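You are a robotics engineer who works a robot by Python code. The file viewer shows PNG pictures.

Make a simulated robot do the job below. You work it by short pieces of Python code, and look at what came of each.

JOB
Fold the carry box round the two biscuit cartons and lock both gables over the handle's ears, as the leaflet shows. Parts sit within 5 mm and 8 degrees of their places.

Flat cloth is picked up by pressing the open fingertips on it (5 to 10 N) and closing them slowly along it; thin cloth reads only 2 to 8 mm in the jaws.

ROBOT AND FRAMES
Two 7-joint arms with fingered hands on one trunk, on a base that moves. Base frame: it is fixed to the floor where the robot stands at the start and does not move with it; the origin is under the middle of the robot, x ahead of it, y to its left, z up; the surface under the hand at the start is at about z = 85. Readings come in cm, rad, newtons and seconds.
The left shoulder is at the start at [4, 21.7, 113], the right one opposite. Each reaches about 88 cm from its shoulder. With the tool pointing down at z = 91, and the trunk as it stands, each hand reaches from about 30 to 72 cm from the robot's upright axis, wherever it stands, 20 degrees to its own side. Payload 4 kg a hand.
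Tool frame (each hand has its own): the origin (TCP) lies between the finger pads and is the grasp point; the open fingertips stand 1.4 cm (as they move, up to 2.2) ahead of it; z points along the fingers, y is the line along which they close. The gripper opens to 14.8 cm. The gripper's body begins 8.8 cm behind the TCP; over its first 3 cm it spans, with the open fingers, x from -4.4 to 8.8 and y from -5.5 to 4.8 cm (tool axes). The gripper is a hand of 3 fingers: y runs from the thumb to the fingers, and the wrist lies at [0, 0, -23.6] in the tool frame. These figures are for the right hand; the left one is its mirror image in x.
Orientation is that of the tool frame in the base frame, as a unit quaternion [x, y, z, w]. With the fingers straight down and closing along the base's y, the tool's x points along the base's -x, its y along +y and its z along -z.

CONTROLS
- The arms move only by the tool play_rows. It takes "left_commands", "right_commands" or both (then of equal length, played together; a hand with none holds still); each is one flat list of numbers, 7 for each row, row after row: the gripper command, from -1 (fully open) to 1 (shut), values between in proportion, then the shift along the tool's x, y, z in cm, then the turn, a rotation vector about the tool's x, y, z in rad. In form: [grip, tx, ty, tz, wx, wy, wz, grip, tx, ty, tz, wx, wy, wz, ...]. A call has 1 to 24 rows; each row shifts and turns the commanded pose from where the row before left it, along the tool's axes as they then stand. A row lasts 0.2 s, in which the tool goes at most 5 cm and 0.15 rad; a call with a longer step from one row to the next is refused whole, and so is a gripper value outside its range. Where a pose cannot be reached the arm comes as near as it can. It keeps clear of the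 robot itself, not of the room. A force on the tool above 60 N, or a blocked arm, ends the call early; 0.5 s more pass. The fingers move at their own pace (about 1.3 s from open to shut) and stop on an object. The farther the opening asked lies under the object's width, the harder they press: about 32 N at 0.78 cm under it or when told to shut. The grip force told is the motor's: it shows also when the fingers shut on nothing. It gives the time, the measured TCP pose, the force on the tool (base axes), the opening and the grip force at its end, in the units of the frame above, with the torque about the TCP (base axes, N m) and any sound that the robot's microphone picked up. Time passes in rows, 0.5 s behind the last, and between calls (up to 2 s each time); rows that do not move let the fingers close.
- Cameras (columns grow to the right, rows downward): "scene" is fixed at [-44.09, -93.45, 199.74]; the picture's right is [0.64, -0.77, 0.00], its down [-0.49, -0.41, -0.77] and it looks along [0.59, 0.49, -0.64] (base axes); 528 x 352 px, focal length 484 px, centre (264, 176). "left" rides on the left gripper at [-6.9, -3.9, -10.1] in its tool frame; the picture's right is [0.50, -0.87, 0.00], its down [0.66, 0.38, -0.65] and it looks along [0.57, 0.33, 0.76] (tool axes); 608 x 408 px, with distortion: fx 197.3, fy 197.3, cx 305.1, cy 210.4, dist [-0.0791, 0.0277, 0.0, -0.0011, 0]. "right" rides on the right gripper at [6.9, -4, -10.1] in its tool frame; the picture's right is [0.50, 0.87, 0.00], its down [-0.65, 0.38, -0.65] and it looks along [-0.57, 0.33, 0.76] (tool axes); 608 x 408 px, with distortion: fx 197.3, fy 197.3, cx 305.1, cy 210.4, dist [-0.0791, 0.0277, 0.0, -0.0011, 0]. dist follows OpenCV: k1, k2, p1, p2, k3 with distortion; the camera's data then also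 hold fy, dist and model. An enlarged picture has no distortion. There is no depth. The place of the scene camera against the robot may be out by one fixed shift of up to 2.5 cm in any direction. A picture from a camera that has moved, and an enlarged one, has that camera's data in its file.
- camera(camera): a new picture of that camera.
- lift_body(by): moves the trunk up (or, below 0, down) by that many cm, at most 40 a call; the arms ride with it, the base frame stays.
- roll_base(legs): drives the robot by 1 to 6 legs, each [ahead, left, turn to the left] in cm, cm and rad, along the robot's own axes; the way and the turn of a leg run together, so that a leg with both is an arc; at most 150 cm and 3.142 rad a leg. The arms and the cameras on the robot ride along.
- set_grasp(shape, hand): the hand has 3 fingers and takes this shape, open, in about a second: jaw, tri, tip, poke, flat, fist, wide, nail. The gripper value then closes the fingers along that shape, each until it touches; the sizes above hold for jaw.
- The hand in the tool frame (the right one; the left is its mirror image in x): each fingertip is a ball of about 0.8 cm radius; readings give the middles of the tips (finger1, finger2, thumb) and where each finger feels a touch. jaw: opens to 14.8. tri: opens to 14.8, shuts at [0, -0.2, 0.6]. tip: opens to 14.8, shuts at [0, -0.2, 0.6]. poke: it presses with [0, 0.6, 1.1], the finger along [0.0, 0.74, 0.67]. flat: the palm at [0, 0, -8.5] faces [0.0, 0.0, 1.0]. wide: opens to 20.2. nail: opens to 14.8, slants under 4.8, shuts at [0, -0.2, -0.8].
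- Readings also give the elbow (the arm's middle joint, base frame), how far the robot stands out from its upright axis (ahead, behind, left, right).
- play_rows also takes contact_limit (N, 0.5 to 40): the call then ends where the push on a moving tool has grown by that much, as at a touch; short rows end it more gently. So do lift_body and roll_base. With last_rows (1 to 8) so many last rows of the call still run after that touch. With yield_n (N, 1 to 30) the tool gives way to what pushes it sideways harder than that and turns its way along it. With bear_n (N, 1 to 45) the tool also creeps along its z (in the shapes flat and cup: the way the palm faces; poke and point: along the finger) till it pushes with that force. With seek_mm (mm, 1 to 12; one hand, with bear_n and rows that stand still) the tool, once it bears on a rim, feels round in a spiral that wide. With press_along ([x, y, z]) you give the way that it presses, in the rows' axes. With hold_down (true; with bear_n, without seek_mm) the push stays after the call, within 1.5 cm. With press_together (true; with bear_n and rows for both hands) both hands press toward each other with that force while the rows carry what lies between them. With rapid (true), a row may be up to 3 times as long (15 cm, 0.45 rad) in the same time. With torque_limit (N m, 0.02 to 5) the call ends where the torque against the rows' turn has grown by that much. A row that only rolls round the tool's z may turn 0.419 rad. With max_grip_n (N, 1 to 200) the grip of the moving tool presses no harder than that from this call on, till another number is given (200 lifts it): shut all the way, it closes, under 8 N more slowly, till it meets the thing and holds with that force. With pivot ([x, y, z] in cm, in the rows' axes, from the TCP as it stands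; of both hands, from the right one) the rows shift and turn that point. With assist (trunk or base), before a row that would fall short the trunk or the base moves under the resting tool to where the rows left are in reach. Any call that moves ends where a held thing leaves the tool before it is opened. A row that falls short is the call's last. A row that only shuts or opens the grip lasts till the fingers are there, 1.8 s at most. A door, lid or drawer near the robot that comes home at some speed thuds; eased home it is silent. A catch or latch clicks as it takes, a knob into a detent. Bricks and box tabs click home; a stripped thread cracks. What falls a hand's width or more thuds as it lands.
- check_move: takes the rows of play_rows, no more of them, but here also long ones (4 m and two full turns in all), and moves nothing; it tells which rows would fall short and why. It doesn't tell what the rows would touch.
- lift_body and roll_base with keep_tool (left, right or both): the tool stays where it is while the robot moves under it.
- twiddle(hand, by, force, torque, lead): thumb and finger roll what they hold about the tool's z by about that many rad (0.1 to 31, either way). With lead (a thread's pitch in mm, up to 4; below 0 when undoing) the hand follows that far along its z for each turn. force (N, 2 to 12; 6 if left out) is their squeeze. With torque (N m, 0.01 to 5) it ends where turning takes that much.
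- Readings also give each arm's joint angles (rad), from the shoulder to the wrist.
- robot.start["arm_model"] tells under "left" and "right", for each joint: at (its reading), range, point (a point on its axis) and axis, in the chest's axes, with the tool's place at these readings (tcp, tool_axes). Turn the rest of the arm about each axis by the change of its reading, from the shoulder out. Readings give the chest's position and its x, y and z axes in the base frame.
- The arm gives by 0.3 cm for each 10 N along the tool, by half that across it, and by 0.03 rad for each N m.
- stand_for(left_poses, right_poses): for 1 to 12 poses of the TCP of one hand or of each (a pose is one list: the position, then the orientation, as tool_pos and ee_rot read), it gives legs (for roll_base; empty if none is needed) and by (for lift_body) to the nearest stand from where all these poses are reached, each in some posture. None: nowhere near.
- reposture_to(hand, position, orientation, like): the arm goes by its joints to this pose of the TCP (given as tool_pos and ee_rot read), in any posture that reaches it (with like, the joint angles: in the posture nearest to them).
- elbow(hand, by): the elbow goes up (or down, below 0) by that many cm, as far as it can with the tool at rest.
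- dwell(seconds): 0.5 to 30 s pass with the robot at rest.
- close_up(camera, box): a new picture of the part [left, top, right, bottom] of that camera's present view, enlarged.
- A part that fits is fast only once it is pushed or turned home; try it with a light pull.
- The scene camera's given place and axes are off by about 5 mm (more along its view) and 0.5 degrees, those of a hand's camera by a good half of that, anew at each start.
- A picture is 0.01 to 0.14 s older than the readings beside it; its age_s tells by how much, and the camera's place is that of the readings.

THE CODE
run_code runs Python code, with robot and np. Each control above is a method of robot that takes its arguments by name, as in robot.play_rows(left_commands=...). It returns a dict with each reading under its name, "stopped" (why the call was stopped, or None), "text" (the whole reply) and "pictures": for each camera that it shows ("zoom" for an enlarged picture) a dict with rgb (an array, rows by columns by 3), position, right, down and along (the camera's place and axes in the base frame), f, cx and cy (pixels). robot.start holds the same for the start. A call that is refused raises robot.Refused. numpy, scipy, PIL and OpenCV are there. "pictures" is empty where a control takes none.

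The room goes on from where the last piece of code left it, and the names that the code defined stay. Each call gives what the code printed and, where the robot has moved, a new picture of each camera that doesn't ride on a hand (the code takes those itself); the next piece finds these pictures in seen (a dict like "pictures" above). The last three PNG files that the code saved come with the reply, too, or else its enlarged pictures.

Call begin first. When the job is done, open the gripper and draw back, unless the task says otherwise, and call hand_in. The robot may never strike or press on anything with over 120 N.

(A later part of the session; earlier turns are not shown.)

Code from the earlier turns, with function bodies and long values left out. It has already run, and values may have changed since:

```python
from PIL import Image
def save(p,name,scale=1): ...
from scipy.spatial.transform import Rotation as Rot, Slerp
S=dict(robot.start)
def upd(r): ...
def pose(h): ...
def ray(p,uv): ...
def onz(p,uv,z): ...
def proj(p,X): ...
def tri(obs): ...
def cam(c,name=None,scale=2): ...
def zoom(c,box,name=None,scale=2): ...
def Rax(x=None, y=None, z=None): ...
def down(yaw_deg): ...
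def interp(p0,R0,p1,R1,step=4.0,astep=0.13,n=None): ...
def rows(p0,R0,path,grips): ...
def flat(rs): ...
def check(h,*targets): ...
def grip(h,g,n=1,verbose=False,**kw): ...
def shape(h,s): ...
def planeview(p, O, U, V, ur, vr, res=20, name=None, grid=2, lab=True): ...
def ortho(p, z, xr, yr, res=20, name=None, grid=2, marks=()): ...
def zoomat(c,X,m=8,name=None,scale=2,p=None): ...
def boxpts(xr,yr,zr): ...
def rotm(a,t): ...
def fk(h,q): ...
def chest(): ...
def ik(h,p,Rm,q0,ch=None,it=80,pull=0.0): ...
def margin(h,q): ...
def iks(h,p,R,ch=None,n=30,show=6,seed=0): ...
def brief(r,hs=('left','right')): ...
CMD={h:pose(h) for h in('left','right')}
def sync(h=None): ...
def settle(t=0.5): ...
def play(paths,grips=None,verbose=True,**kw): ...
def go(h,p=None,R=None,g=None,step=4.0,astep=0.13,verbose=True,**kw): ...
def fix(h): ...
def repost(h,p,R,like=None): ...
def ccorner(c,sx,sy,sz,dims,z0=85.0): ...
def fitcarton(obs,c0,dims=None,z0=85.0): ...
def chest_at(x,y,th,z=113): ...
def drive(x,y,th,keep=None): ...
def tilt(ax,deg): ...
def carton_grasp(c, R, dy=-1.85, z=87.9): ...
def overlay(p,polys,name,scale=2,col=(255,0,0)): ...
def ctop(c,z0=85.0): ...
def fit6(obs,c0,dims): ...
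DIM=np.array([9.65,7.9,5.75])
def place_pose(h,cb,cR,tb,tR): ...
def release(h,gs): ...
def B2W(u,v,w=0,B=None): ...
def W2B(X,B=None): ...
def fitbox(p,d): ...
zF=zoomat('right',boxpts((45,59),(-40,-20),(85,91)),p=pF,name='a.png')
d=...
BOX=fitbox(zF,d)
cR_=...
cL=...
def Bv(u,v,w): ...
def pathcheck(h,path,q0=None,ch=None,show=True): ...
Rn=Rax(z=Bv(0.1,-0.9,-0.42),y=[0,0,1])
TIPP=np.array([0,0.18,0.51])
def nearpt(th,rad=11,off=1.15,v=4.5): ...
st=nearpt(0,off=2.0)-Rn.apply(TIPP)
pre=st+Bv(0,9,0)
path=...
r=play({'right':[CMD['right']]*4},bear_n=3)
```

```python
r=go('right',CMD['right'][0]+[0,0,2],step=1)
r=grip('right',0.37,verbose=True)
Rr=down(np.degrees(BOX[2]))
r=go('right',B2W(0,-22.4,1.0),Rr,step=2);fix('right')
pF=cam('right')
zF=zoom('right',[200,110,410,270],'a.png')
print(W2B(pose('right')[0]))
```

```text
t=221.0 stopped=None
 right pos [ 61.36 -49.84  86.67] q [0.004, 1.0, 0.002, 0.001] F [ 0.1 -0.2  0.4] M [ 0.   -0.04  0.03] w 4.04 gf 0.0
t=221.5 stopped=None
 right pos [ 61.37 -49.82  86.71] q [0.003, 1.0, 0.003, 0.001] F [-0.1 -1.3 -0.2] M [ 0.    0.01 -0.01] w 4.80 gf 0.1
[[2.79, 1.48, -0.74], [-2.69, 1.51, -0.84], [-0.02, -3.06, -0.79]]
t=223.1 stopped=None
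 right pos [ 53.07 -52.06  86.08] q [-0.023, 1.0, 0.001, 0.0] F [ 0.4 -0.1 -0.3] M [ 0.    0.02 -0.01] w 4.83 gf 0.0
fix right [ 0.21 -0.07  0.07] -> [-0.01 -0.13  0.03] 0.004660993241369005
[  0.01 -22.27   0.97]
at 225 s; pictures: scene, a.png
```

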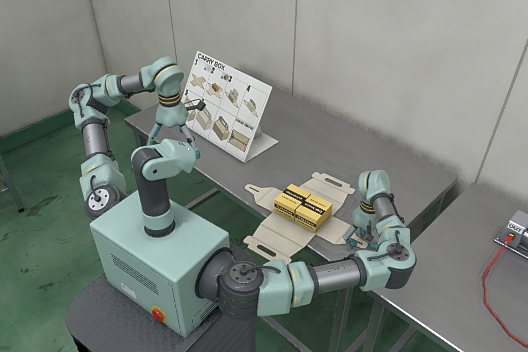

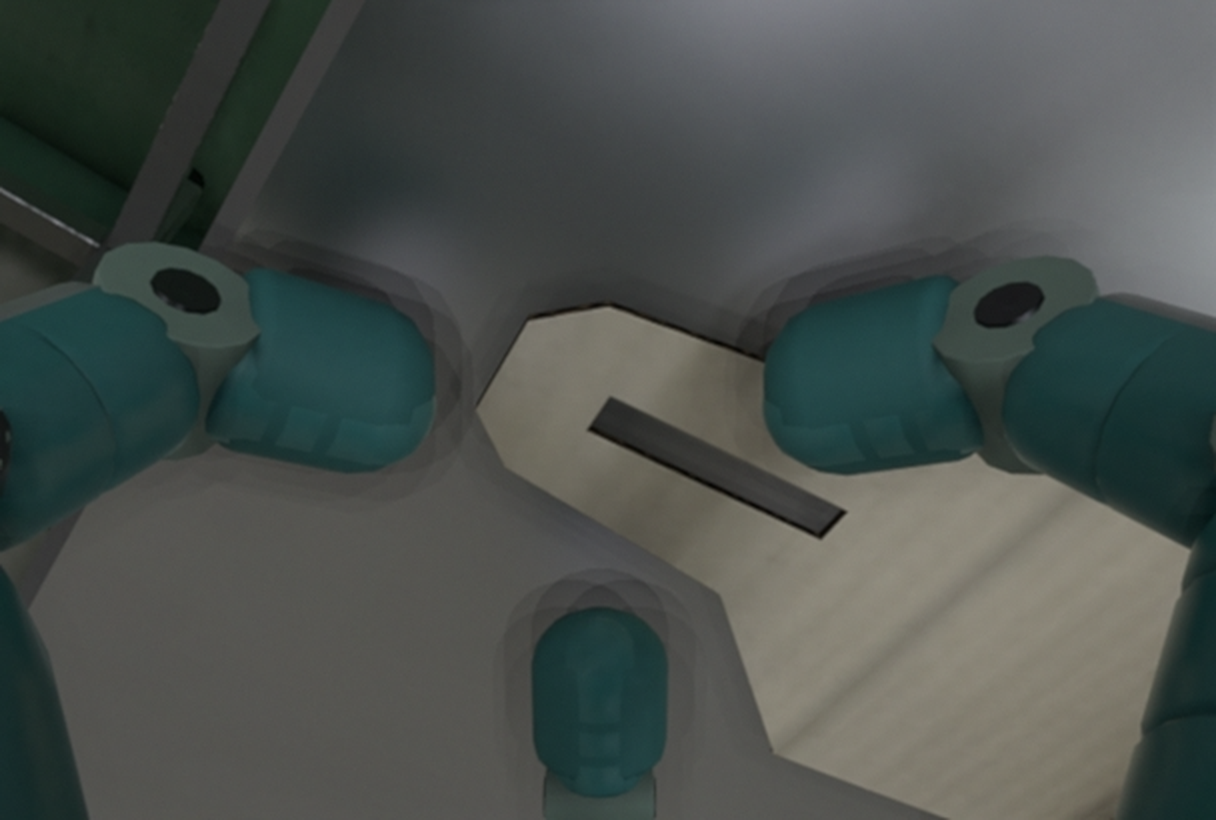

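```python
p0,R0=pose('right')
for uv in [(527,320),(607,305),(476,408),(505,466),(721,595),(611,396),(588,429),(847,513),(821,539),(773,752)]:
    X=onz(zF,np.array(uv)/2,85.12);print(W2B(X)[:2],R0.inv().apply(X-p0)[:2])
r=go('right',CMD['right'][0]+[0,-0.15,0],verbose=False)
r=go('right',CMD['right'][0]+[0,0,-1.6],step=0.1,contact_limit=2)
r=play({'right':[CMD['right']]*4},bear_n=3);print(r['right_fingertips'])
z=zoom('right',[200,110,410,270],'a.png')
r=play({'right':[CMD['right']]*6},{'right':1},bear_n=3,max_grip_n=5);print(r['right_fingertips'])
z=zoom('right',[200,110,410,270],'b.png')
```

```text
[ -0.96 -23.97] [ 0.97 -1.71]
[ -1.66 -23.19] [ 1.68 -0.92]
[  0.62 -23.96] [-0.61 -1.69]
[  1.33 -23.16] [-1.32 -0.89]
[  1.97 -18.92] [-1.96  3.34]
[ -0.49 -22.44] [ 0.5  -0.17]
[  0.15 -22.44] [-0.14 -0.17]
[ -0.45 -18.27] [0.45 3.99]
[  0.17 -18.28] [-0.17  3.99]
[  5.03 -15.6 ] [-5.03  6.66]
t=228.4 stopped=stopped in row 13 (right hand): the force on the tool changed by as much as was asked; the commanded pose now lies on the row's line, as far along as the tool got
 right pos [ 53.39 -52.4   85.16] q [-0.023, 1.0, 0.003, -0.001] F [-0.3  0.3  2.7] M [0.05 0.08 0.  ] w 4.79 gf 0.1
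 right_touch: [[2.12, 1.67, -0.03], None, None]
  ! stopped in row 13 (right hand): the force on the tool changed by as much as was asked; the commanded pose now lies on the row's line, as far along as the tool got
t=229.3 stopped=None
 right pos [ 53.41 -52.41  85.19] q [-0.023, 1.0, -0.001, 0.001] F [0.4 0.4 3.8] M [0.1  0.06 0.01] w 4.79 gf 0.0
 right_touch: [[2.11, 1.68, 0.01], None, None]
[[2.69, 1.62, -0.82], [-2.69, 1.51, -0.84], [-0.02, -3.06, -0.79]]
t=232.6 stopped=None
 right pos [ 53.44 -52.53  84.9 ] q [-0.023, 1.0, -0.002, 0.002] F [-0.1 -0.6  0.9] M [ 0.02 -0.03  0.03] w 1.12 gf 3.1
 right_touch: [None, None, [0.05, -0.88, -0.07]]
[[0.26, 0.2, -0.99], [-1.65, 0.88, -1.04], [0.01, -1.42, -0.85]]
at 233 s; pictures: scene, a.png, b.png
```

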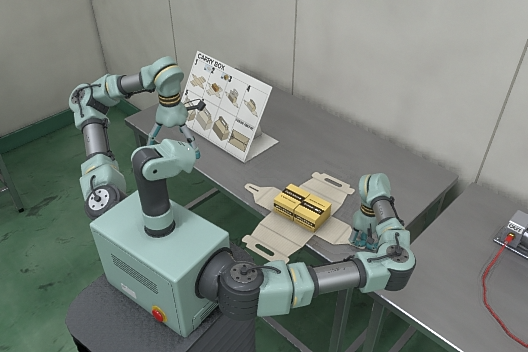

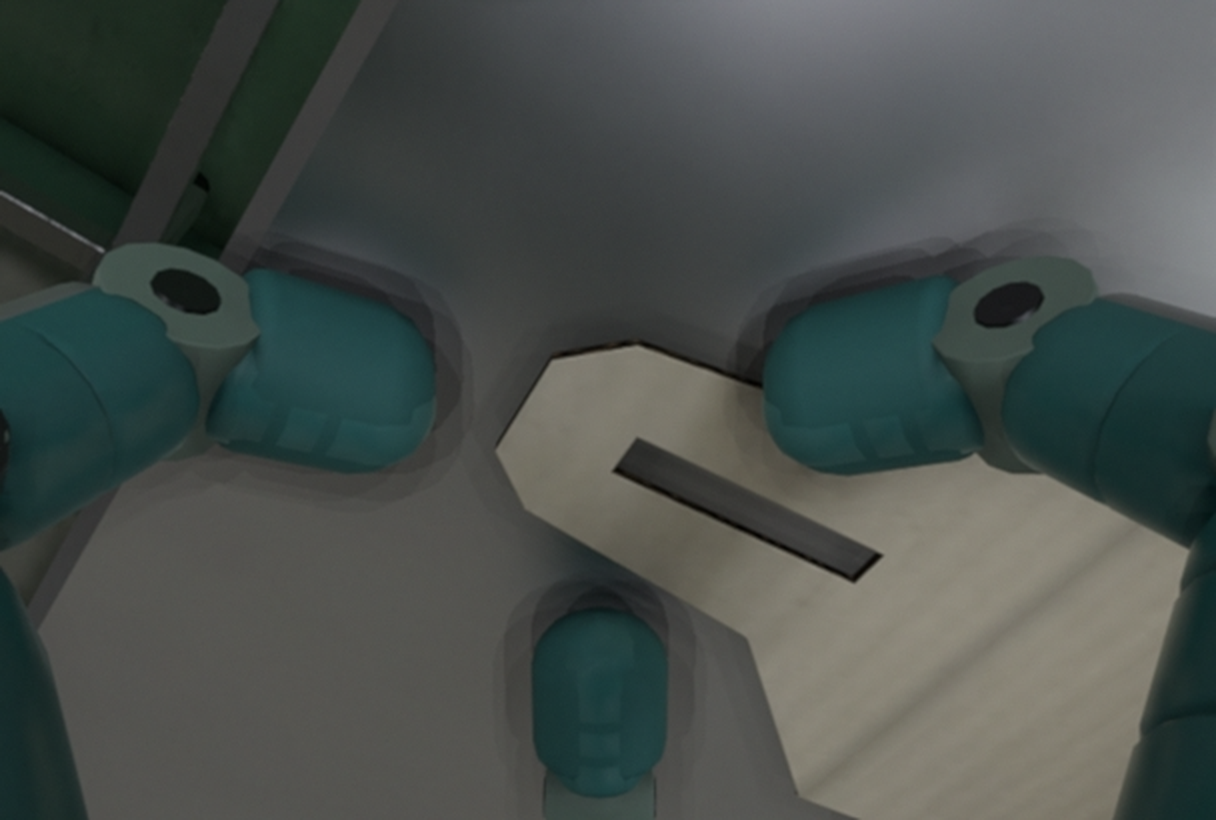

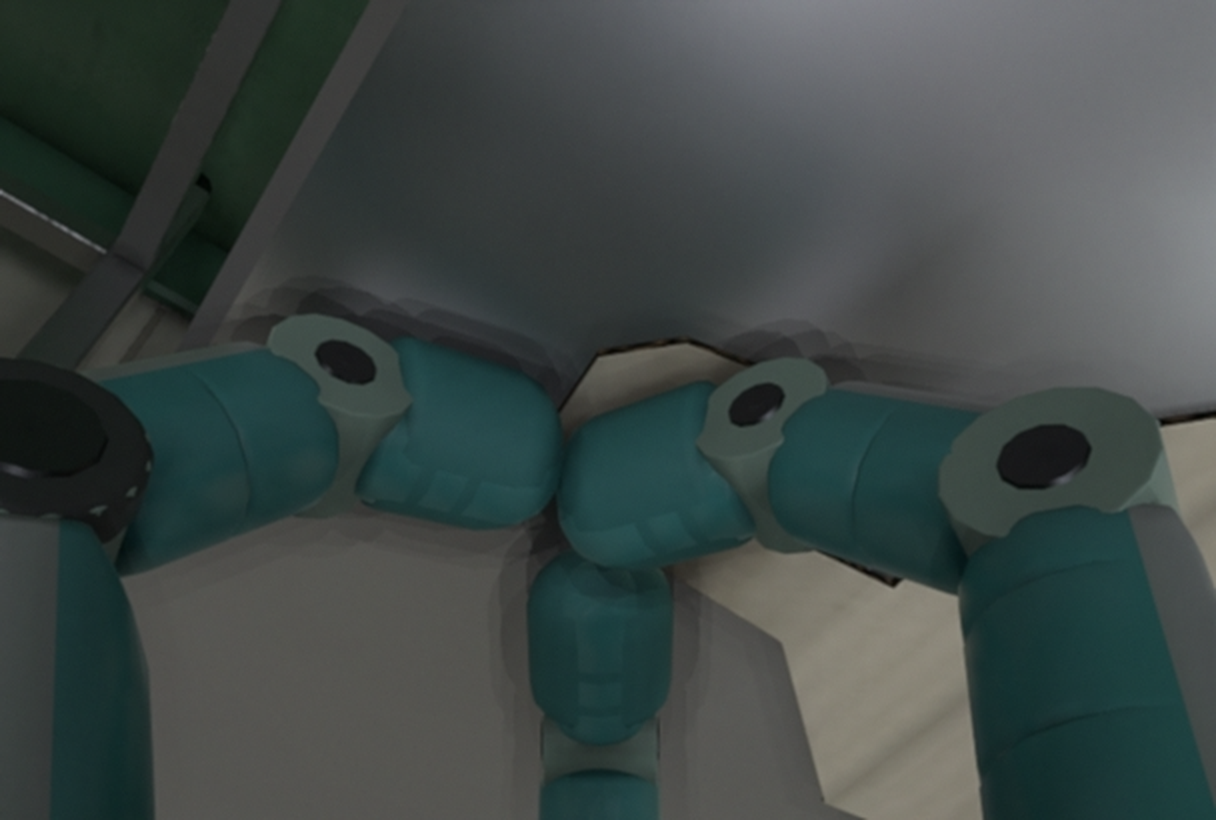

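```python
r=go('right',CMD['right'][0]+[0,0,1.2],step=0.3)
z=zoom('right',[200,110,410,270],'b.png')
r=grip('right',0.37,verbose=True);settle()
zF=zoom('right',[200,110,410,270],'a.png')
```

```text
t=233.8 stopped=stopped in row 4 (right hand): the held thing left the tool; the commanded pose is now the measured one
 right pos [ 53.42 -52.38  85.27] q [-0.023, 1.0, -0.002, 0.002] F [-0.1  0.4 -0.3] M [ 0.   -0.01 -0.02] w 0.62 gf 0.1
  ! stopped in row 4 (right hand): the held thing left the tool; the commanded pose is now the measured one
t=234.8 stopped=None
 right pos [ 53.35 -52.4   85.25] q [-0.023, 1.0, -0.002, 0.002] F [ 0.3 -0.7  0.1] M [0.01 0.02 0.02] w 4.80 gf 0.0
[[2.75, 1.4, -0.87], [-2.68, 1.57, -0.79], [0.0, -3.13, -0.83]]
at 235 s; pictures: scene, b.png, a.png
```

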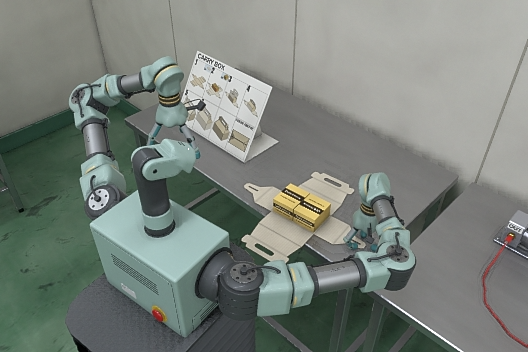

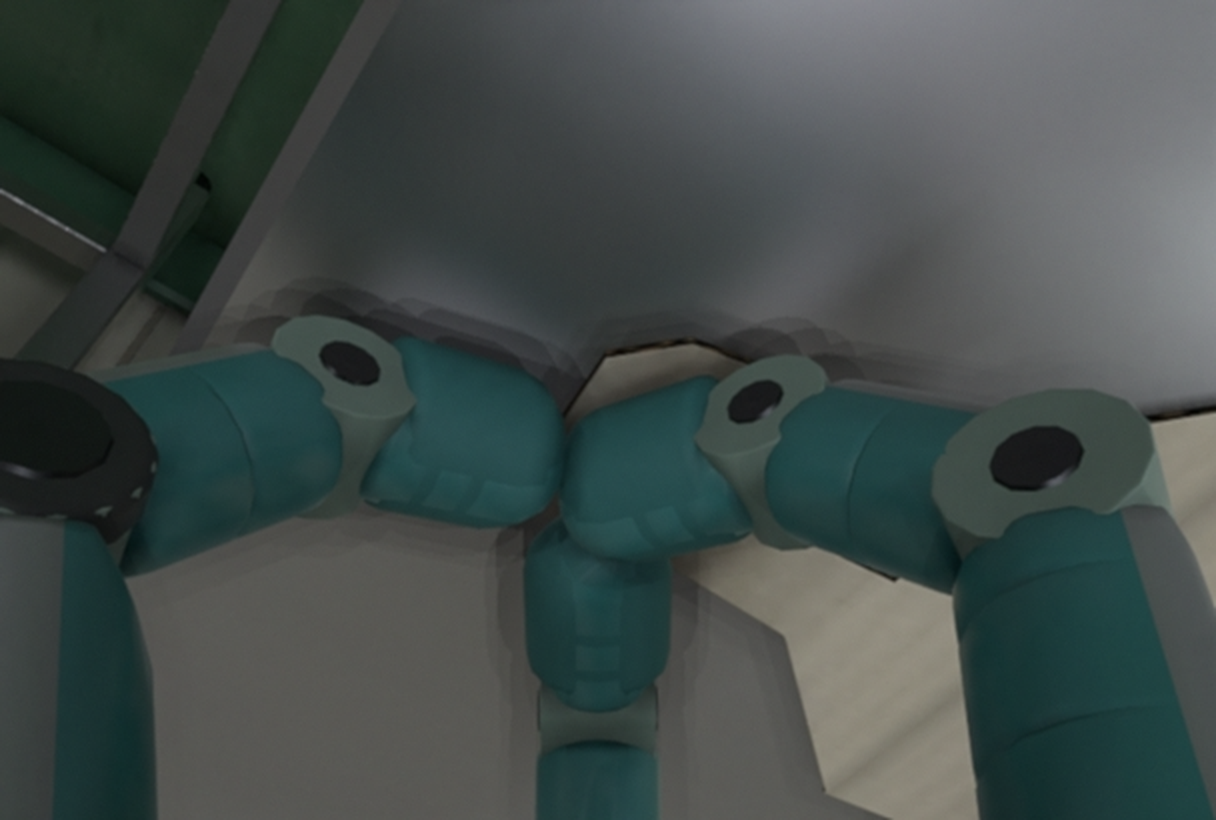

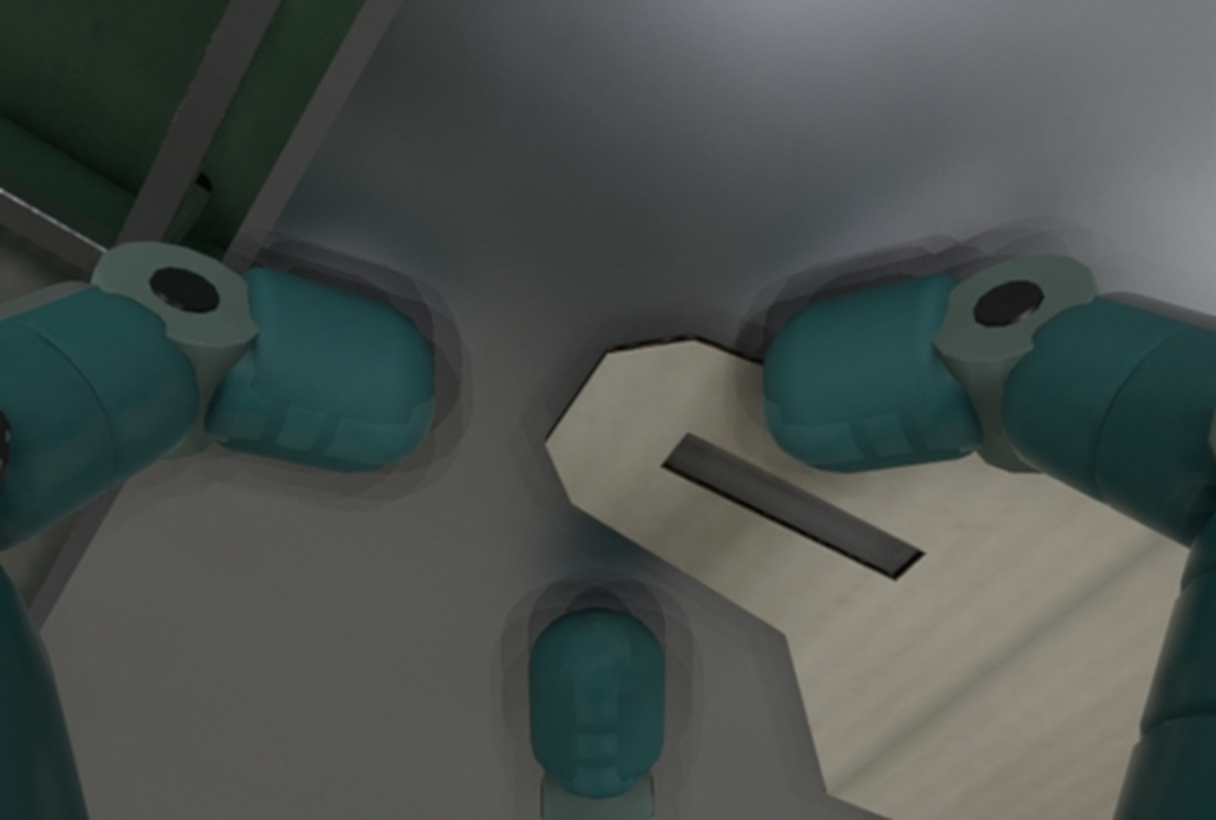

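```python
def tooltips(h):
    p0,R0=pose(h);return p0+R0.apply(np.array(S[h+'_fingertips']))
def circ(c,r,n=16): return [np.array(c)+r*np.array([np.cos(t),np.sin(t),0]) for t in np.linspace(0,2*np.pi,n)]
def sph(p,c,r,n=20):
    d=np.array(c)-p['position'];d/=np.linalg.norm(d);a=np.cross(d,[0.1,0.2,1]);a/=np.linalg.norm(a);b=np.cross(d,a)
    return [np.array(c)+r*(a*np.cos(t)+b*np.sin(t)) for t in np.linspace(0,2*np.pi,n)]
p0,R0=pose('right');Q=[]
for uv in [(607,352),(693,338),(545,441),(573,504),(786,635),(687,432),(661,466),(926,554),(895,580),(827,794)]:
    X=onz(zF,np.array(uv)/2,85.12);Q.append(X);print(W2B(X)[:2],R0.inv().apply(X-p0)[:2])
overlay(zF,[sph(zF,t,0.8) for t in tooltips('right')]+[circ(t-[0,0,t[2]-85.1],0.5) for t in tooltips('right')],'a.png')
```

```text
[ -1.36 -23.39] [ 1.43 -0.72]
[ -2.06 -22.58] [2.14 0.09]
[  0.25 -23.41] [-0.17 -0.75]
[  1.02 -22.56] [-0.95  0.1 ]
[  1.7  -18.32] [-1.63  4.34]
[ -0.83 -21.86] [0.91 0.81]
[ -0.18 -21.85] [0.25 0.81]
[ -0.76 -17.61] [0.83 5.05]
[ -0.12 -17.64] [0.19 5.02]
[  4.88 -14.95] [-4.82  7.7 ]
at 235 s; pictures: a.png
```

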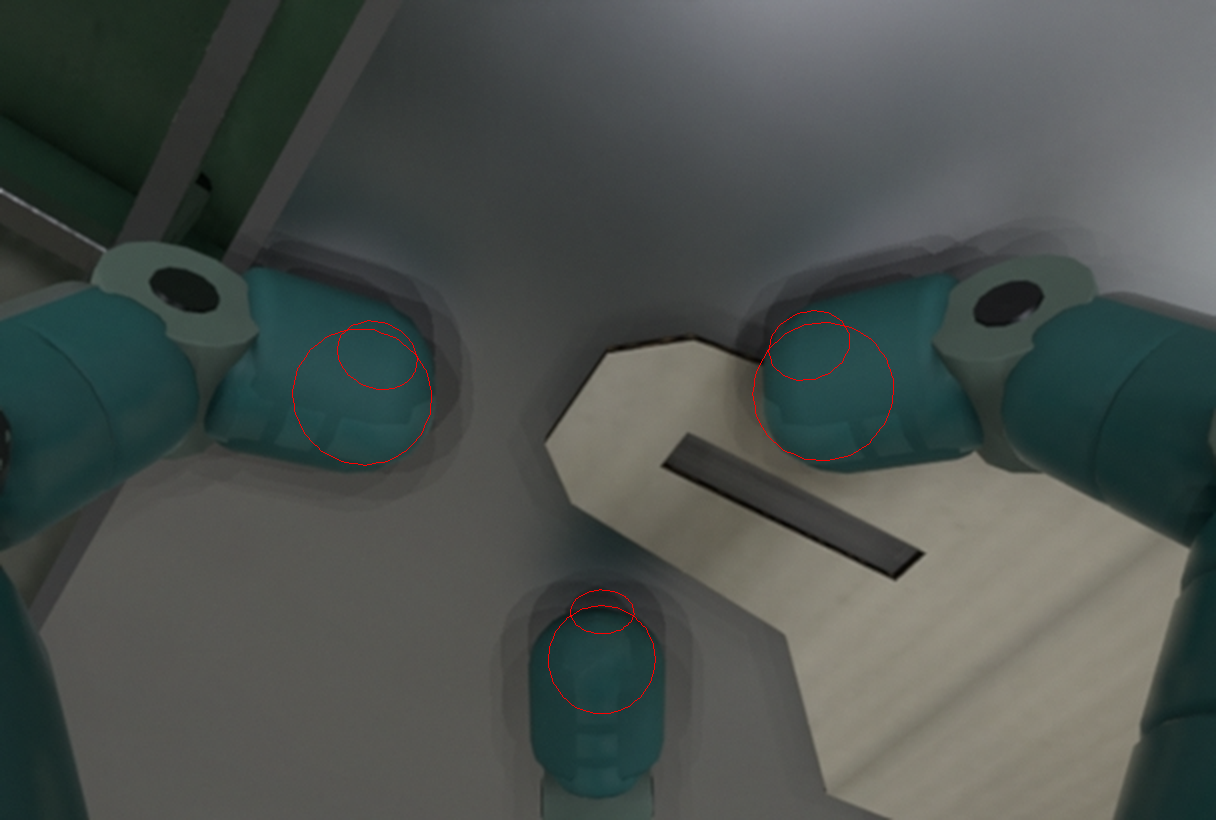

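```python
tipc=(Q[0]+Q[2])/2
r=go('right',CMD['right'][0]+[0,0,0.5],step=0.3,verbose=False)
tgt=tipc+R0.apply([0,1.15,0]);tgt[2]=85.5
def servo(h,tgt,R=None,n=3,tol=0.07):
    for i in range(n):
        settle(0.5);p,Rm=pose(h);e=np.array(tgt)-p
        Rt=CMD[h][1] if R is None else R*Rm.inv()*CMD[h][1]
        if np.linalg.norm(e)<tol and (R is None or (R*Rm.inv()).magnitude()<0.006): break
        go(h,CMD[h][0]+e,Rt,verbose=False,step=1)
    settle(0.5);print('servo',h,'err',np.array(tgt)-pose(h)[0],i)
servo('right',tgt,Rr)
print(pose('right')[1].inv().apply(tipc-pose('right')[0]))
r=go('right',CMD['right'][0]+[0,0,-1.0],step=0.1,contact_limit=2)
r=play({'right':[CMD['right']]*4},bear_n=3);print(r['right_fingertips'])
print(pose('right')[1].inv().apply(tipc-pose('right')[0]))
z=zoom('right',[200,110,410,270],'a.png')
```

```text
servo right err [ 0.08 -0.03 -0.02] 2
[-0.08 -1.18  0.39]
t=242.5 stopped=stopped in row 9 (right hand): the force on the tool changed by as much as was asked; the commanded pose now lies on the row's line, as far along as the tool got
 right pos [ 52.73 -52.03  85.1 ] q [-0.024, 1.0, 0.002, -0.001] F [0.6 0.6 2.6] M [ 0.03  0.   -0.01] w 4.84 gf 0.1
 right_touch: [None, [-2.36, 1.35, -0.03], None]
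  ! stopped in row 9 (right hand): the force on the tool changed by as much as was asked; the commanded pose now lies on the row's line, as far along as the tool got
t=243.4 stopped=None
 right pos [ 52.71 -51.99  85.1 ] q [-0.018, 1.0, 0.003, 0.001] F [ 1.  -0.2  2.8] M [ 0.02 -0.07 -0.01] w 4.79 gf 0.1
 right_touch: [None, [-2.3, 1.27, 0.0], None]
[[2.75, 1.4, -0.87], [-2.68, 1.57, -0.79], [-0.08, -3.17, -0.74]]
[-0.   -1.18 -0.03]
at 243 s; pictures: scene, a.png
```

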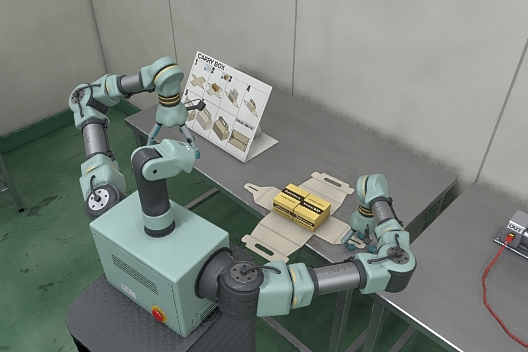

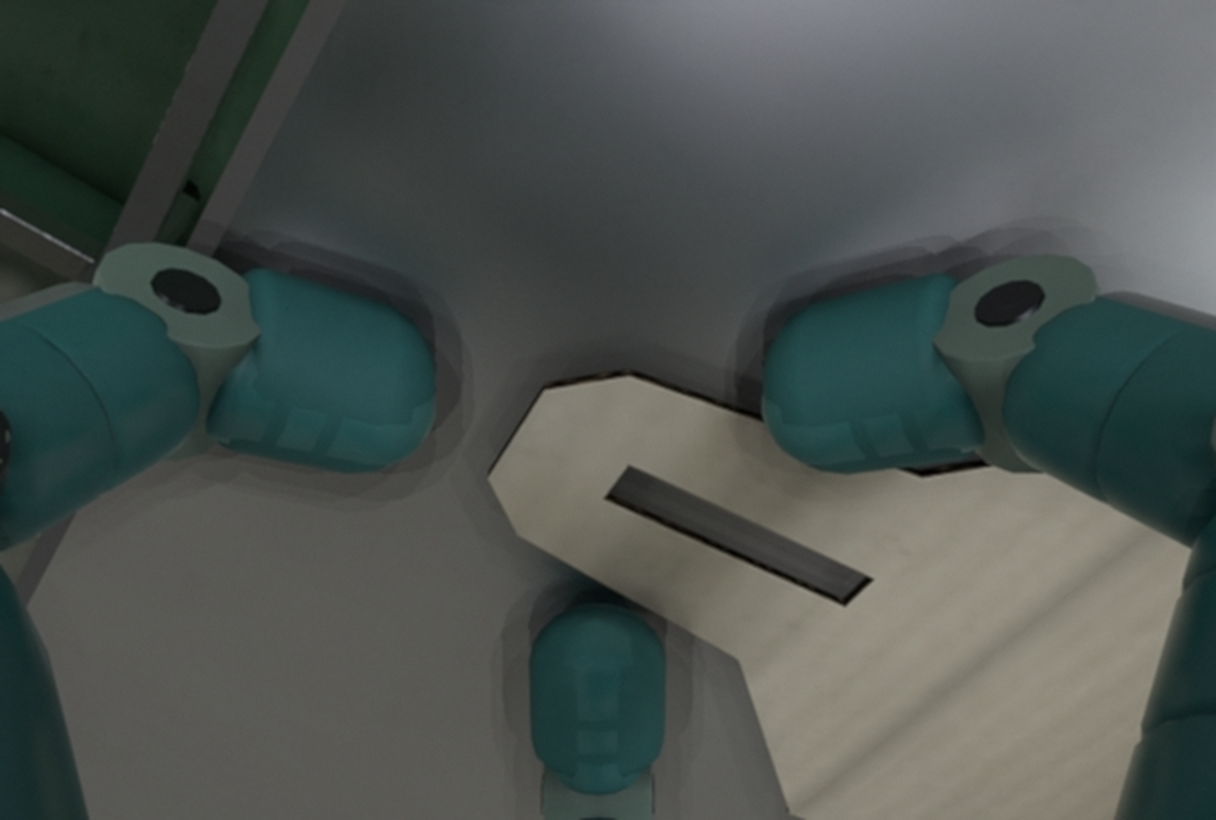

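```python
r=play({'right':[CMD['right']]*6},bear_n=5);print(r['right_fingertips'])
r=play({'right':[CMD['right']]*6},bear_n=7);print(r['right_fingertips'])
z=zoom('right',[200,110,410,270],'a.png')
```

```text
t=244.8 stopped=None
 right pos [ 52.73 -52.02  85.08] q [-0.018, 1.0, 0.002, 0.001] F [ 0.2 -0.2  4.8] M [ 0.04  0.   -0.01] w 4.79 gf 0.0
 right_touch: [[2.4, 1.22, 0.03], [-2.42, 1.13, -0.05], [-0.03, -2.99, 0.04]]
[[2.75, 1.4, -0.87], [-2.71, 1.59, -0.79], [-0.08, -3.17, -0.74]]
t=246.6 stopped=None
 right pos [ 52.69 -51.99  85.08] q [-0.018, 1.0, 0.003, 0.001] F [-0.4 -0.8  7.4] M [ 0.06 -0.02  0.01] w 4.78 gf 0.1
 right_touch: [[2.39, 1.12, -0.01], [-2.36, 1.23, -0.01], [0.03, -3.0, 0.04]]
[[2.71, 1.65, -0.81], [-2.71, 1.59, -0.79], [-0.08, -3.17, -0.74]]
at 247 s; pictures: scene, a.png
```

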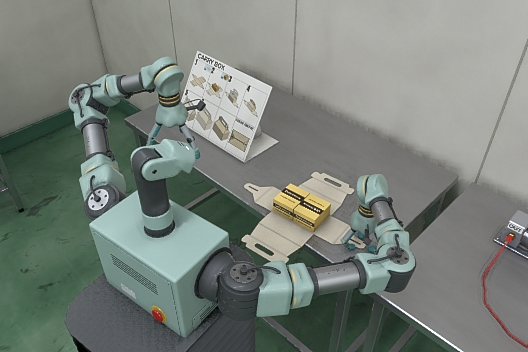

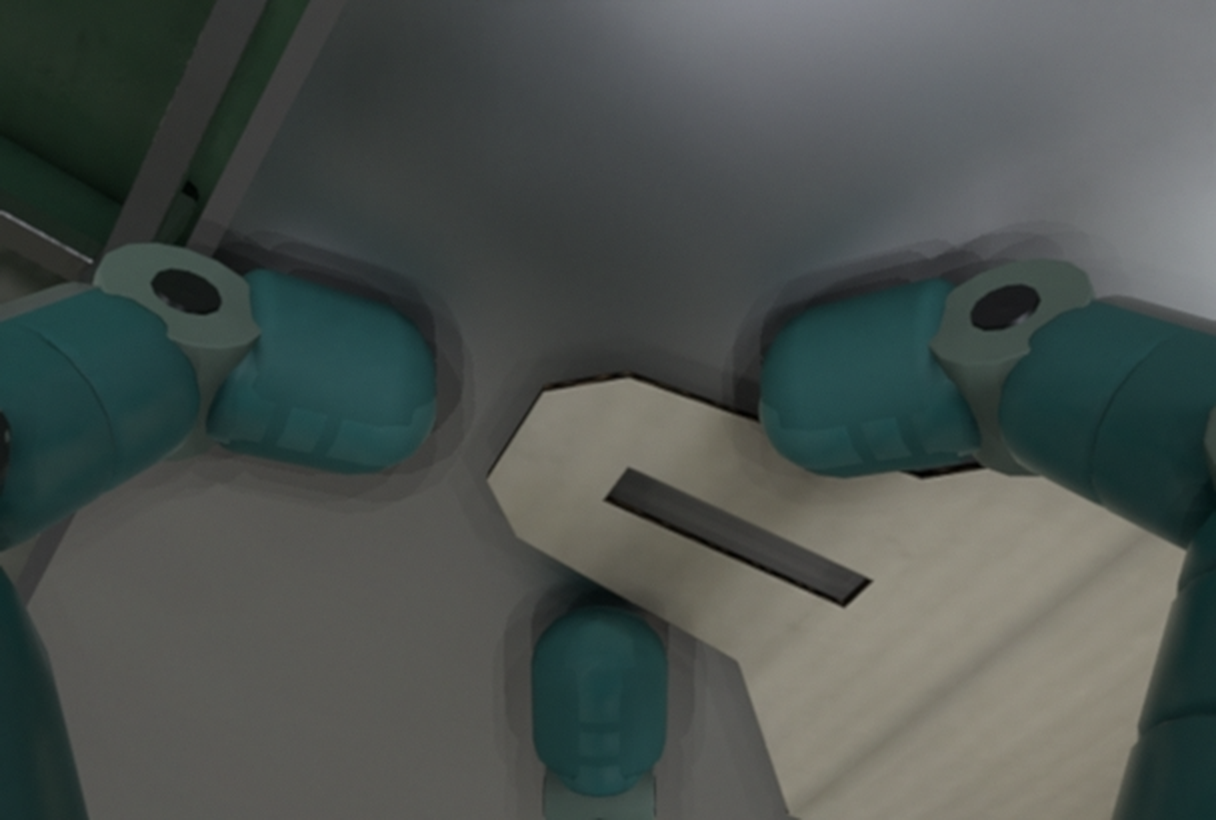

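```python
ims=[]
for g in (0.47,0.56,0.65,0.74):
    r=play({'right':[CMD['right']]*5},{'right':g},bear_n=4,max_grip_n=6);print(r['right_fingertips'])
    ims.append(zoom('right',[220,130,390,250])['rgb'])
def sheet(ims,name,cols=2):
    ims=[np.asarray(i).astype(np.uint8) for i in ims]
    while len(ims)%cols: ims.append(np.zeros_like(ims[0]))
    Image.fromarray(np.vstack([np.hstack(ims[i:i+cols]) for i in range(0,len(ims),cols)])).save(name)
sheet(ims,'a.png')
```

```text
t=247.8 stopped=stopped in row 3 (right hand): the held thing left the tool; the commanded pose is now the measured one
 right pos [ 52.73 -52.03  85.08] q [-0.018, 1.0, 0.003, 0.0] F [-0.6 -0.4  4.4] M [ 0.04  0.   -0.01] w 3.88 gf 0.1
 right_touch: [[1.84, 1.27, -0.03], [-1.95, 1.09, 0.0], None]
  ! stopped in row 3 (right hand): the held thing left the tool; the commanded pose is now the measured one
[[2.43, 1.45, -0.83], [-2.38, 1.49, -0.78], [0.04, -2.69, -0.76]]
t=248.9 stopped=stopped in row 1 (right hand): the held thing left the tool; the commanded pose is now the measured one
 right pos [ 52.73 -51.94  85.07] q [-0.019, 1.0, 0.001, -0.002] F [-1.3  1.3  0.5] M [-0.02 -0.02  0.02] w 3.74 gf 6.1
 right_touch: [[1.79, 1.35, -0.1], [-1.78, 1.34, -0.1], None]
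  ! stopped in row 1 (right hand): the held thing left the tool; the commanded pose is now the measured one
[[2.45, 1.19, -0.93], [-2.43, 1.21, -0.83], [-0.02, -2.28, -1.03]]
t=254.8 stopped=None
 right pos [ 52.76 -51.94  85.09] q [-0.019, 1.0, 0.001, -0.001] F [-1.3  1.7  1.6] M [ 0.05 -0.01 -0.01] w 3.62 gf 6.0
 right_touch: [[1.82, 1.33, -0.08], [-1.84, 1.35, -0.14], None]
[[2.45, 1.19, -0.93], [-2.43, 1.21, -0.83], [0.01, -2.19, -1.07]]
t=261.9 stopped=None
 right pos [ 52.76 -51.95  85.09] q [-0.019, 1.0, 0.001, -0.001] F [0.8 1.2 1.1] M [ 0.02 -0.02  0.01] w 3.59 gf 5.9
 right_touch: [[1.77, 1.24, -0.08], [-1.77, 1.34, -0.07], None]
[[2.38, 1.14, -0.8], [-2.43, 1.21, -0.83], [0.01, -2.19, -1.07]]
at 263 s; pictures: scene, a.png
```

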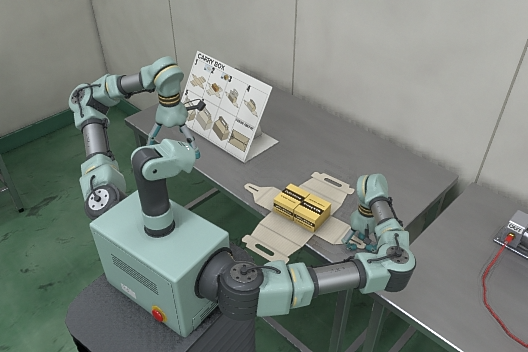

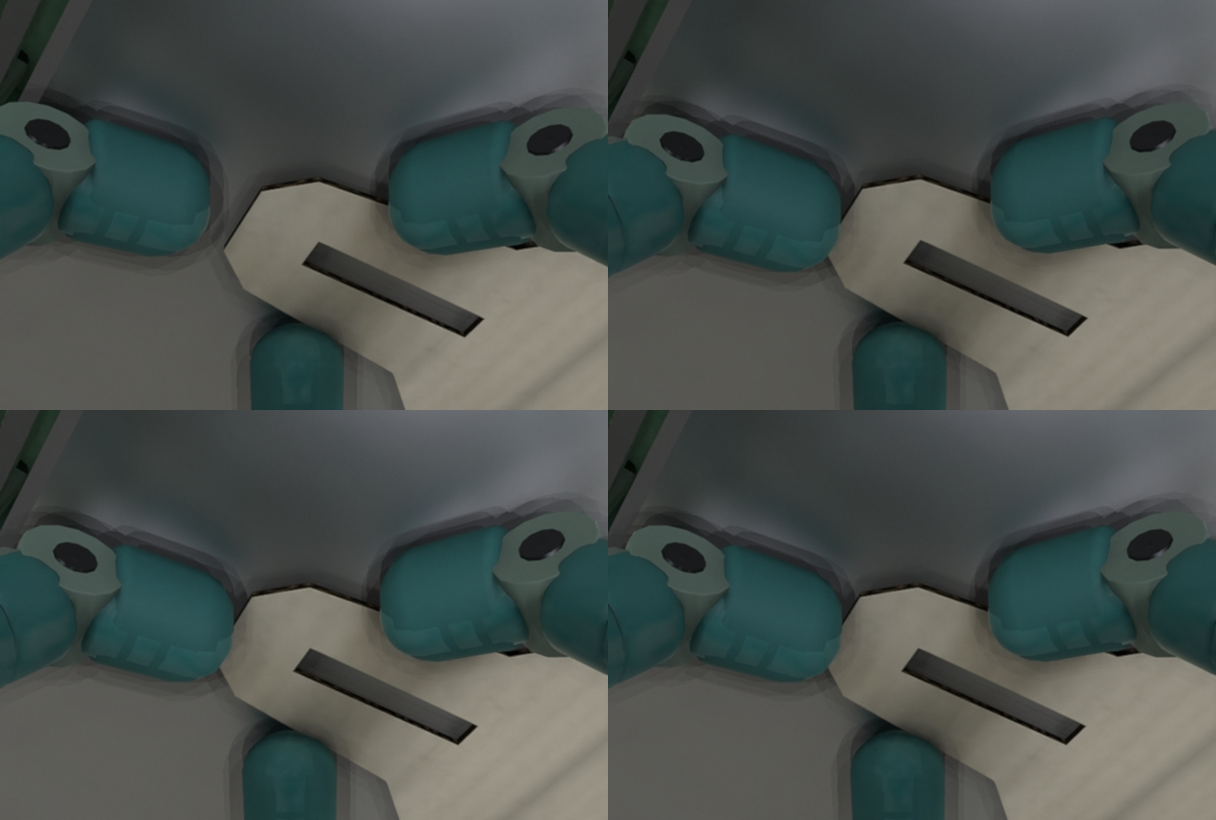

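```python
pst=CMD['right'][0].copy()
def arc(a,rad=13.0): t=np.radians(a);return pst+Bv(0,rad*(1-np.cos(t)),rad*np.sin(t))
r=play({'right':[(arc(a),CMD['right'][1]) for a in np.linspace(1.5,15,10)]});print(r['right_fingertips'])
z=zoom('right',[200,110,410,270],'b.png')
zs=zoomat('scene',boxpts((48,62),(-54,-30),(85,91)),name='a.png')
```

```text
t=267.6 stopped=None
 right pos [ 52.67 -51.6   88.16] q [-0.019, 1.0, 0.001, -0.002] F [ 0.4 -0.2 -0.7] M [ 0.    0.   -0.02] w 3.54 gf 5.8
 right_touch: [[1.78, 1.29, -0.03], [-1.84, 1.33, -0.07], None]
[[2.38, 1.14, -0.8], [-2.4, 1.09, -0.78], [0.01, -2.19, -1.07]]
at 270 s; pictures: scene, b.png, a.png
```

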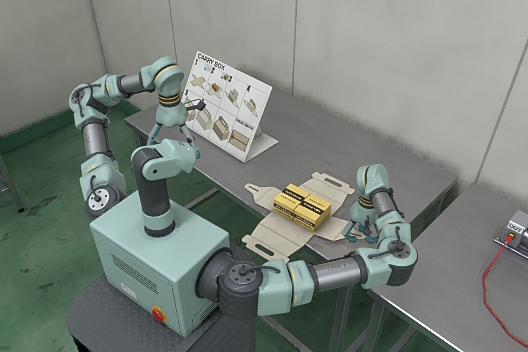

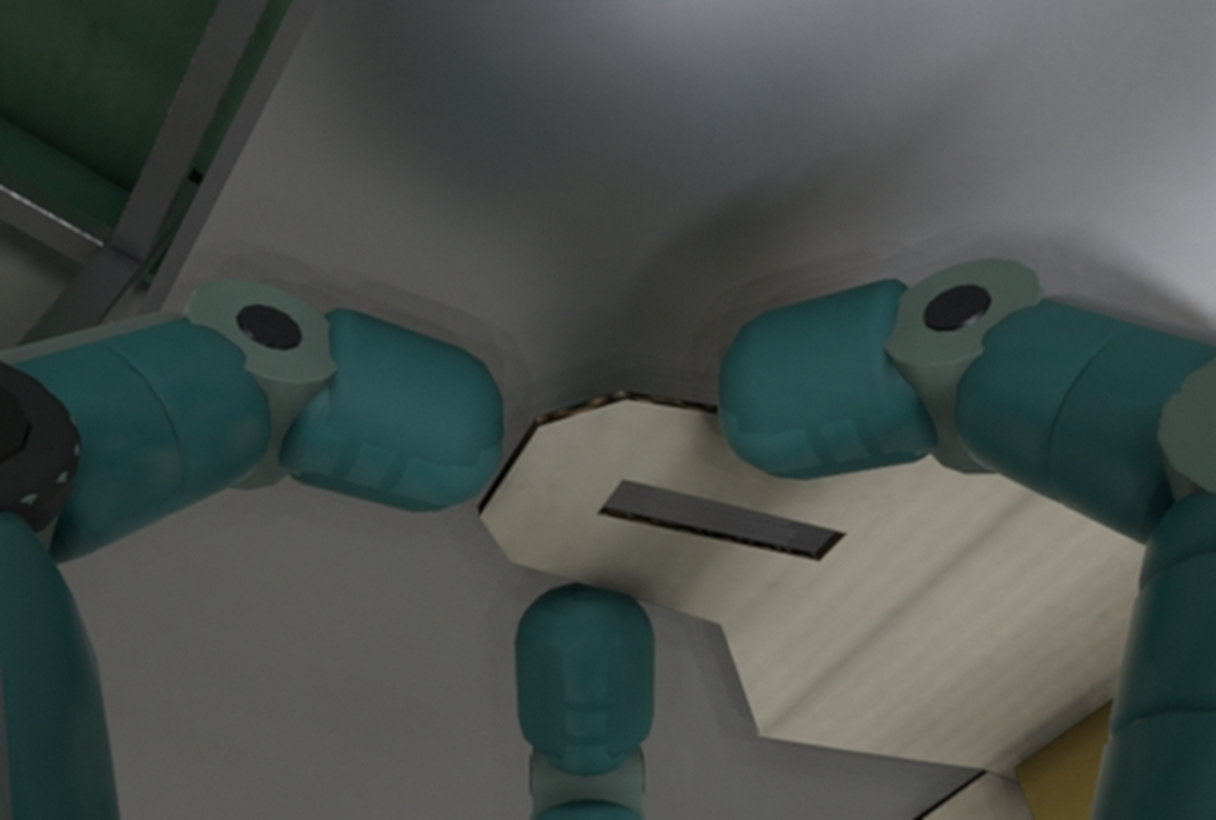

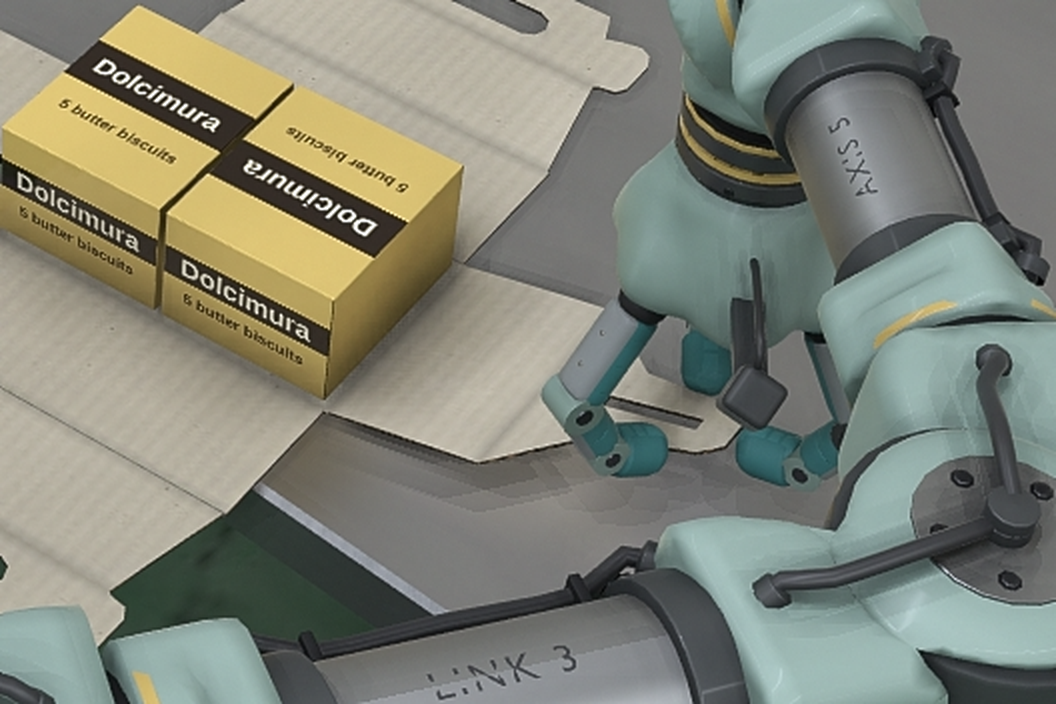

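```python
def mf(h,t=2.0): r=settle(t);return np.array(r[h+'_mean force'])
print(mf('right'))
Rb=CMD['right'][1]
ax=Bv(1,0,0)
PIN=np.array([0,1.3,-0.05])
pin0=pst+Rb.apply(PIN)
def arcpose(a,rad=12.9):
    t=np.radians(a);R=Rot.from_rotvec(-ax*np.radians(max(0,min(a-5,(a-15)*2))))*Rb
    return pin0+Bv(0,rad*(1-np.cos(t)),rad*np.sin(t))-R.apply(PIN),R
path=[arcpose(a) for a in np.linspace(16.5,45,20)]
pathcheck('right',path,show=5);
r=play({'right':path[:10]});print(mf('right'))
if not r['bad']: r=play({'right':path[10:]});print(mf('right'))
z=cam('right','b.png')
zs=zoomat('scene',boxpts((48,62),(-54,-30),(85,95)),name='a.png')
```

```text
[ 0.21 -0.04 -0.33]
0 True [ 1.71  0.69 -1.81  1.49 -2.03  1.76  1.82] m 0.75 elb [ 31.92 -68.53 116.01]
5 True [ 1.83  0.53 -2.    1.49 -2.11  1.88  1.89] m 0.56 elb [ 33.98 -63.47 119.83]
10 True [ 1.89  0.42 -2.09  1.47 -2.14  1.96  1.9 ] m 0.47 elb [ 34.89 -59.73 121.87]
15 True [ 1.93  0.31 -2.17  1.44 -2.15  2.04  1.89] m 0.39 elb [ 35.43 -55.94 123.34]
19 True [ 1.95  0.22 -2.23  1.4  -2.16  2.1   1.87] m 0.33 elb [ 35.68 -52.71 124.12]
t=278.2 stopped=None
 right pos [ 52.59 -50.02  91.87] q [-0.019, 0.977, -0.212, 0.005] F [-0.4  0.4 -0.2] M [0.   0.   0.02] w 3.56 gf 6.0
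 right_touch: [[1.73, 1.24, -0.12], [-1.73, 1.31, -0.13], None]
[-0.02  0.33 -0.71]
t=283.5 stopped=None
 right pos [ 52.62 -47.8   94.94] q [-0.018, 0.94, -0.341, 0.01] F [ 0.2  0.8 -1. ] M [-0.01 -0.03  0.  ] w 3.56 gf 5.9
 right_touch: [[1.8, 1.26, -0.11], [-1.75, 1.3, -0.04], None]
[ 0.14  0.18 -0.66]
at 289 s; pictures: scene, b.png, a.png
```

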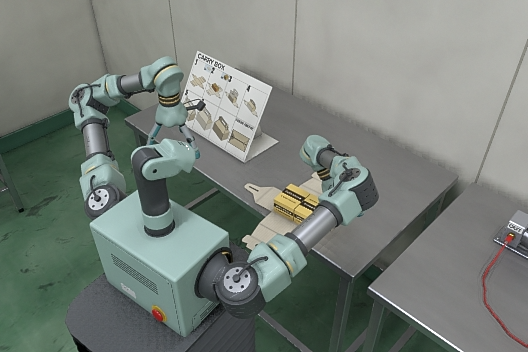

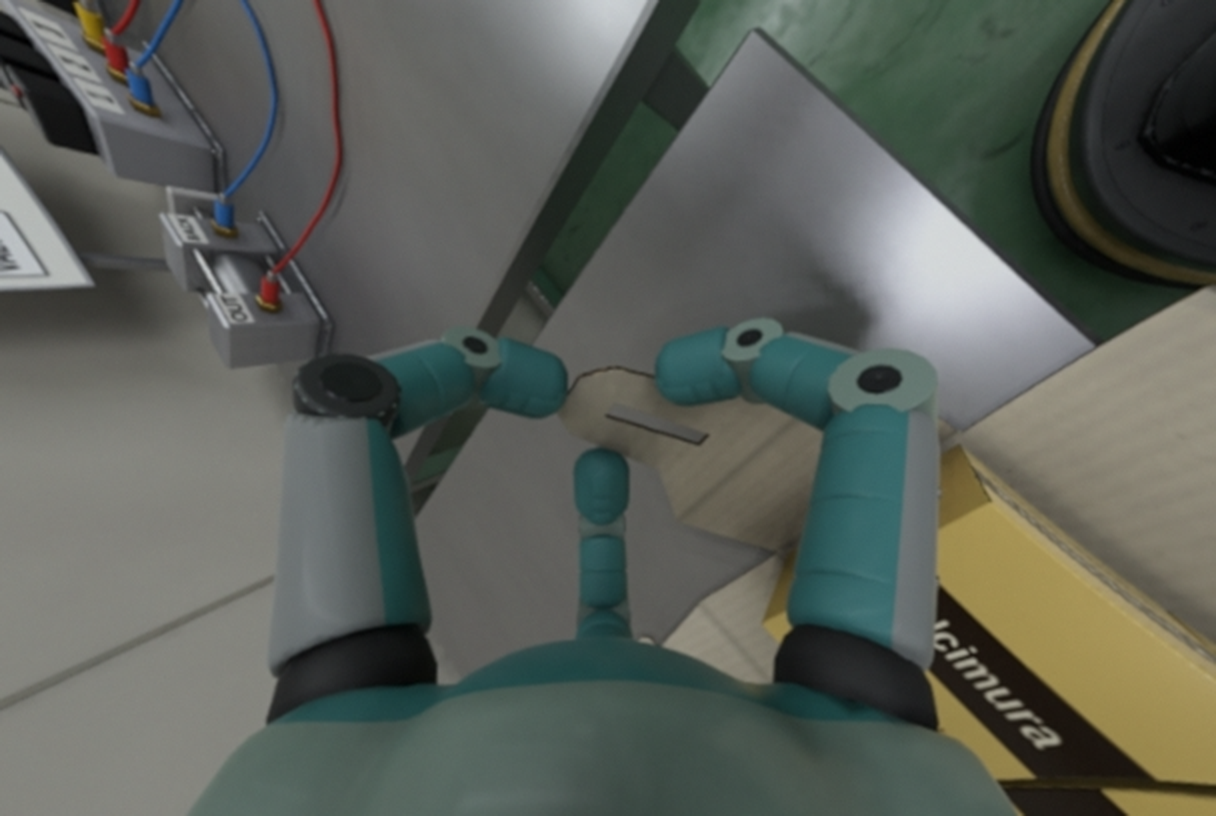

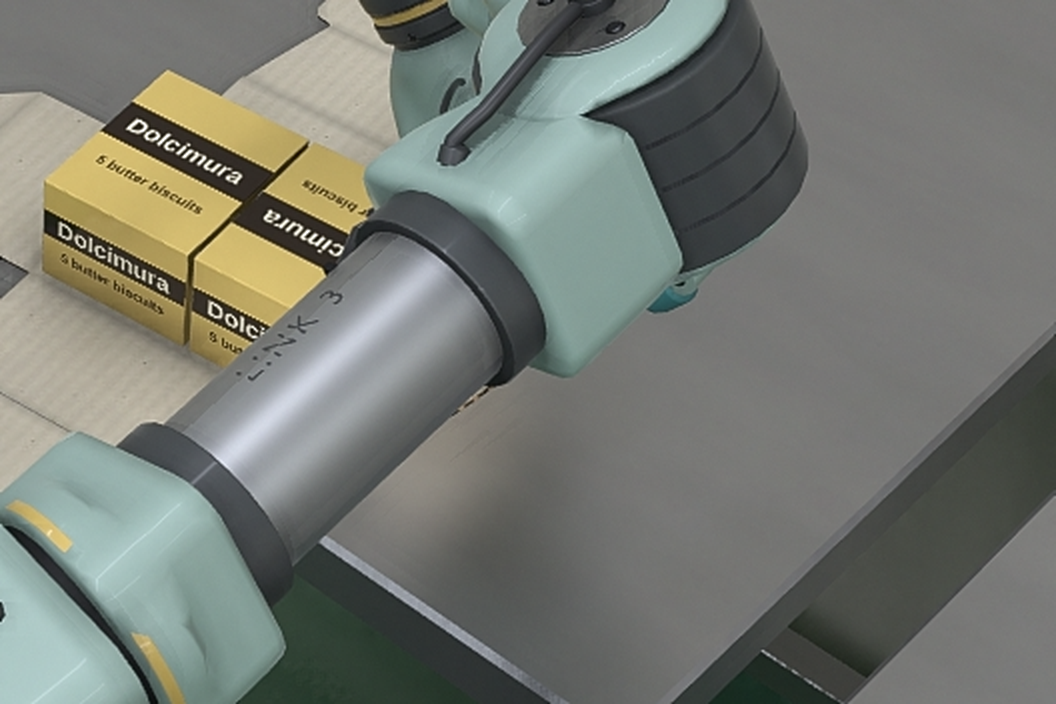

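```python
path=interp(*CMD['left'],np.array([34,-10,110.]),down(80))+interp(np.array([34,-10,110.]),down(80),np.array([33,-26,100.]),down(170))
pathcheck('left',path,show=6);
r=play({'left':path});settle()
pl=cam('left','l.png')
zl=zoomat('left',boxpts((45,59),(-52,-20),(85,95)),p=pl,name='a.png')
```

```text
0 True [ 2.32  0.97 -1.73  2.07 -1.76  2.22 -1.11] m 0.44 elb [ 14.47  23.59 128.  ]
6 True [ 2.25  0.78 -1.7   2.02 -1.69  2.06 -0.17] m 0.49 elb [ 19.66  19.02 129.72]
12 True [ 2.17  0.6  -1.68  1.99 -1.66  1.93  0.76] m 0.52 elb [ 24.35  13.74 130.13]
18 True [ 2.06  0.41 -1.67  2.01 -1.67  1.78  1.74] m 0.51 elb [ 28.79   7.68 128.66]
23 True [ 1.94  0.24 -1.62  1.96 -1.78  1.77  2.49] m 0.51 elb [ 32.23   1.87 125.31]
t=296.3 stopped=None
 left pos [ 32.83 -26.17  99.87] q [0.996, -0.088, 0.001, 0.0] F [ 0.3  0.1 -0.4] M [-0.02  0.02  0.  ] w 14.80 gf 0.1
 right_touch: [[1.88, 1.28, -0.06], [-1.82, 1.25, -0.16], None]
at 299 s; pictures: scene, l.png, a.png
```

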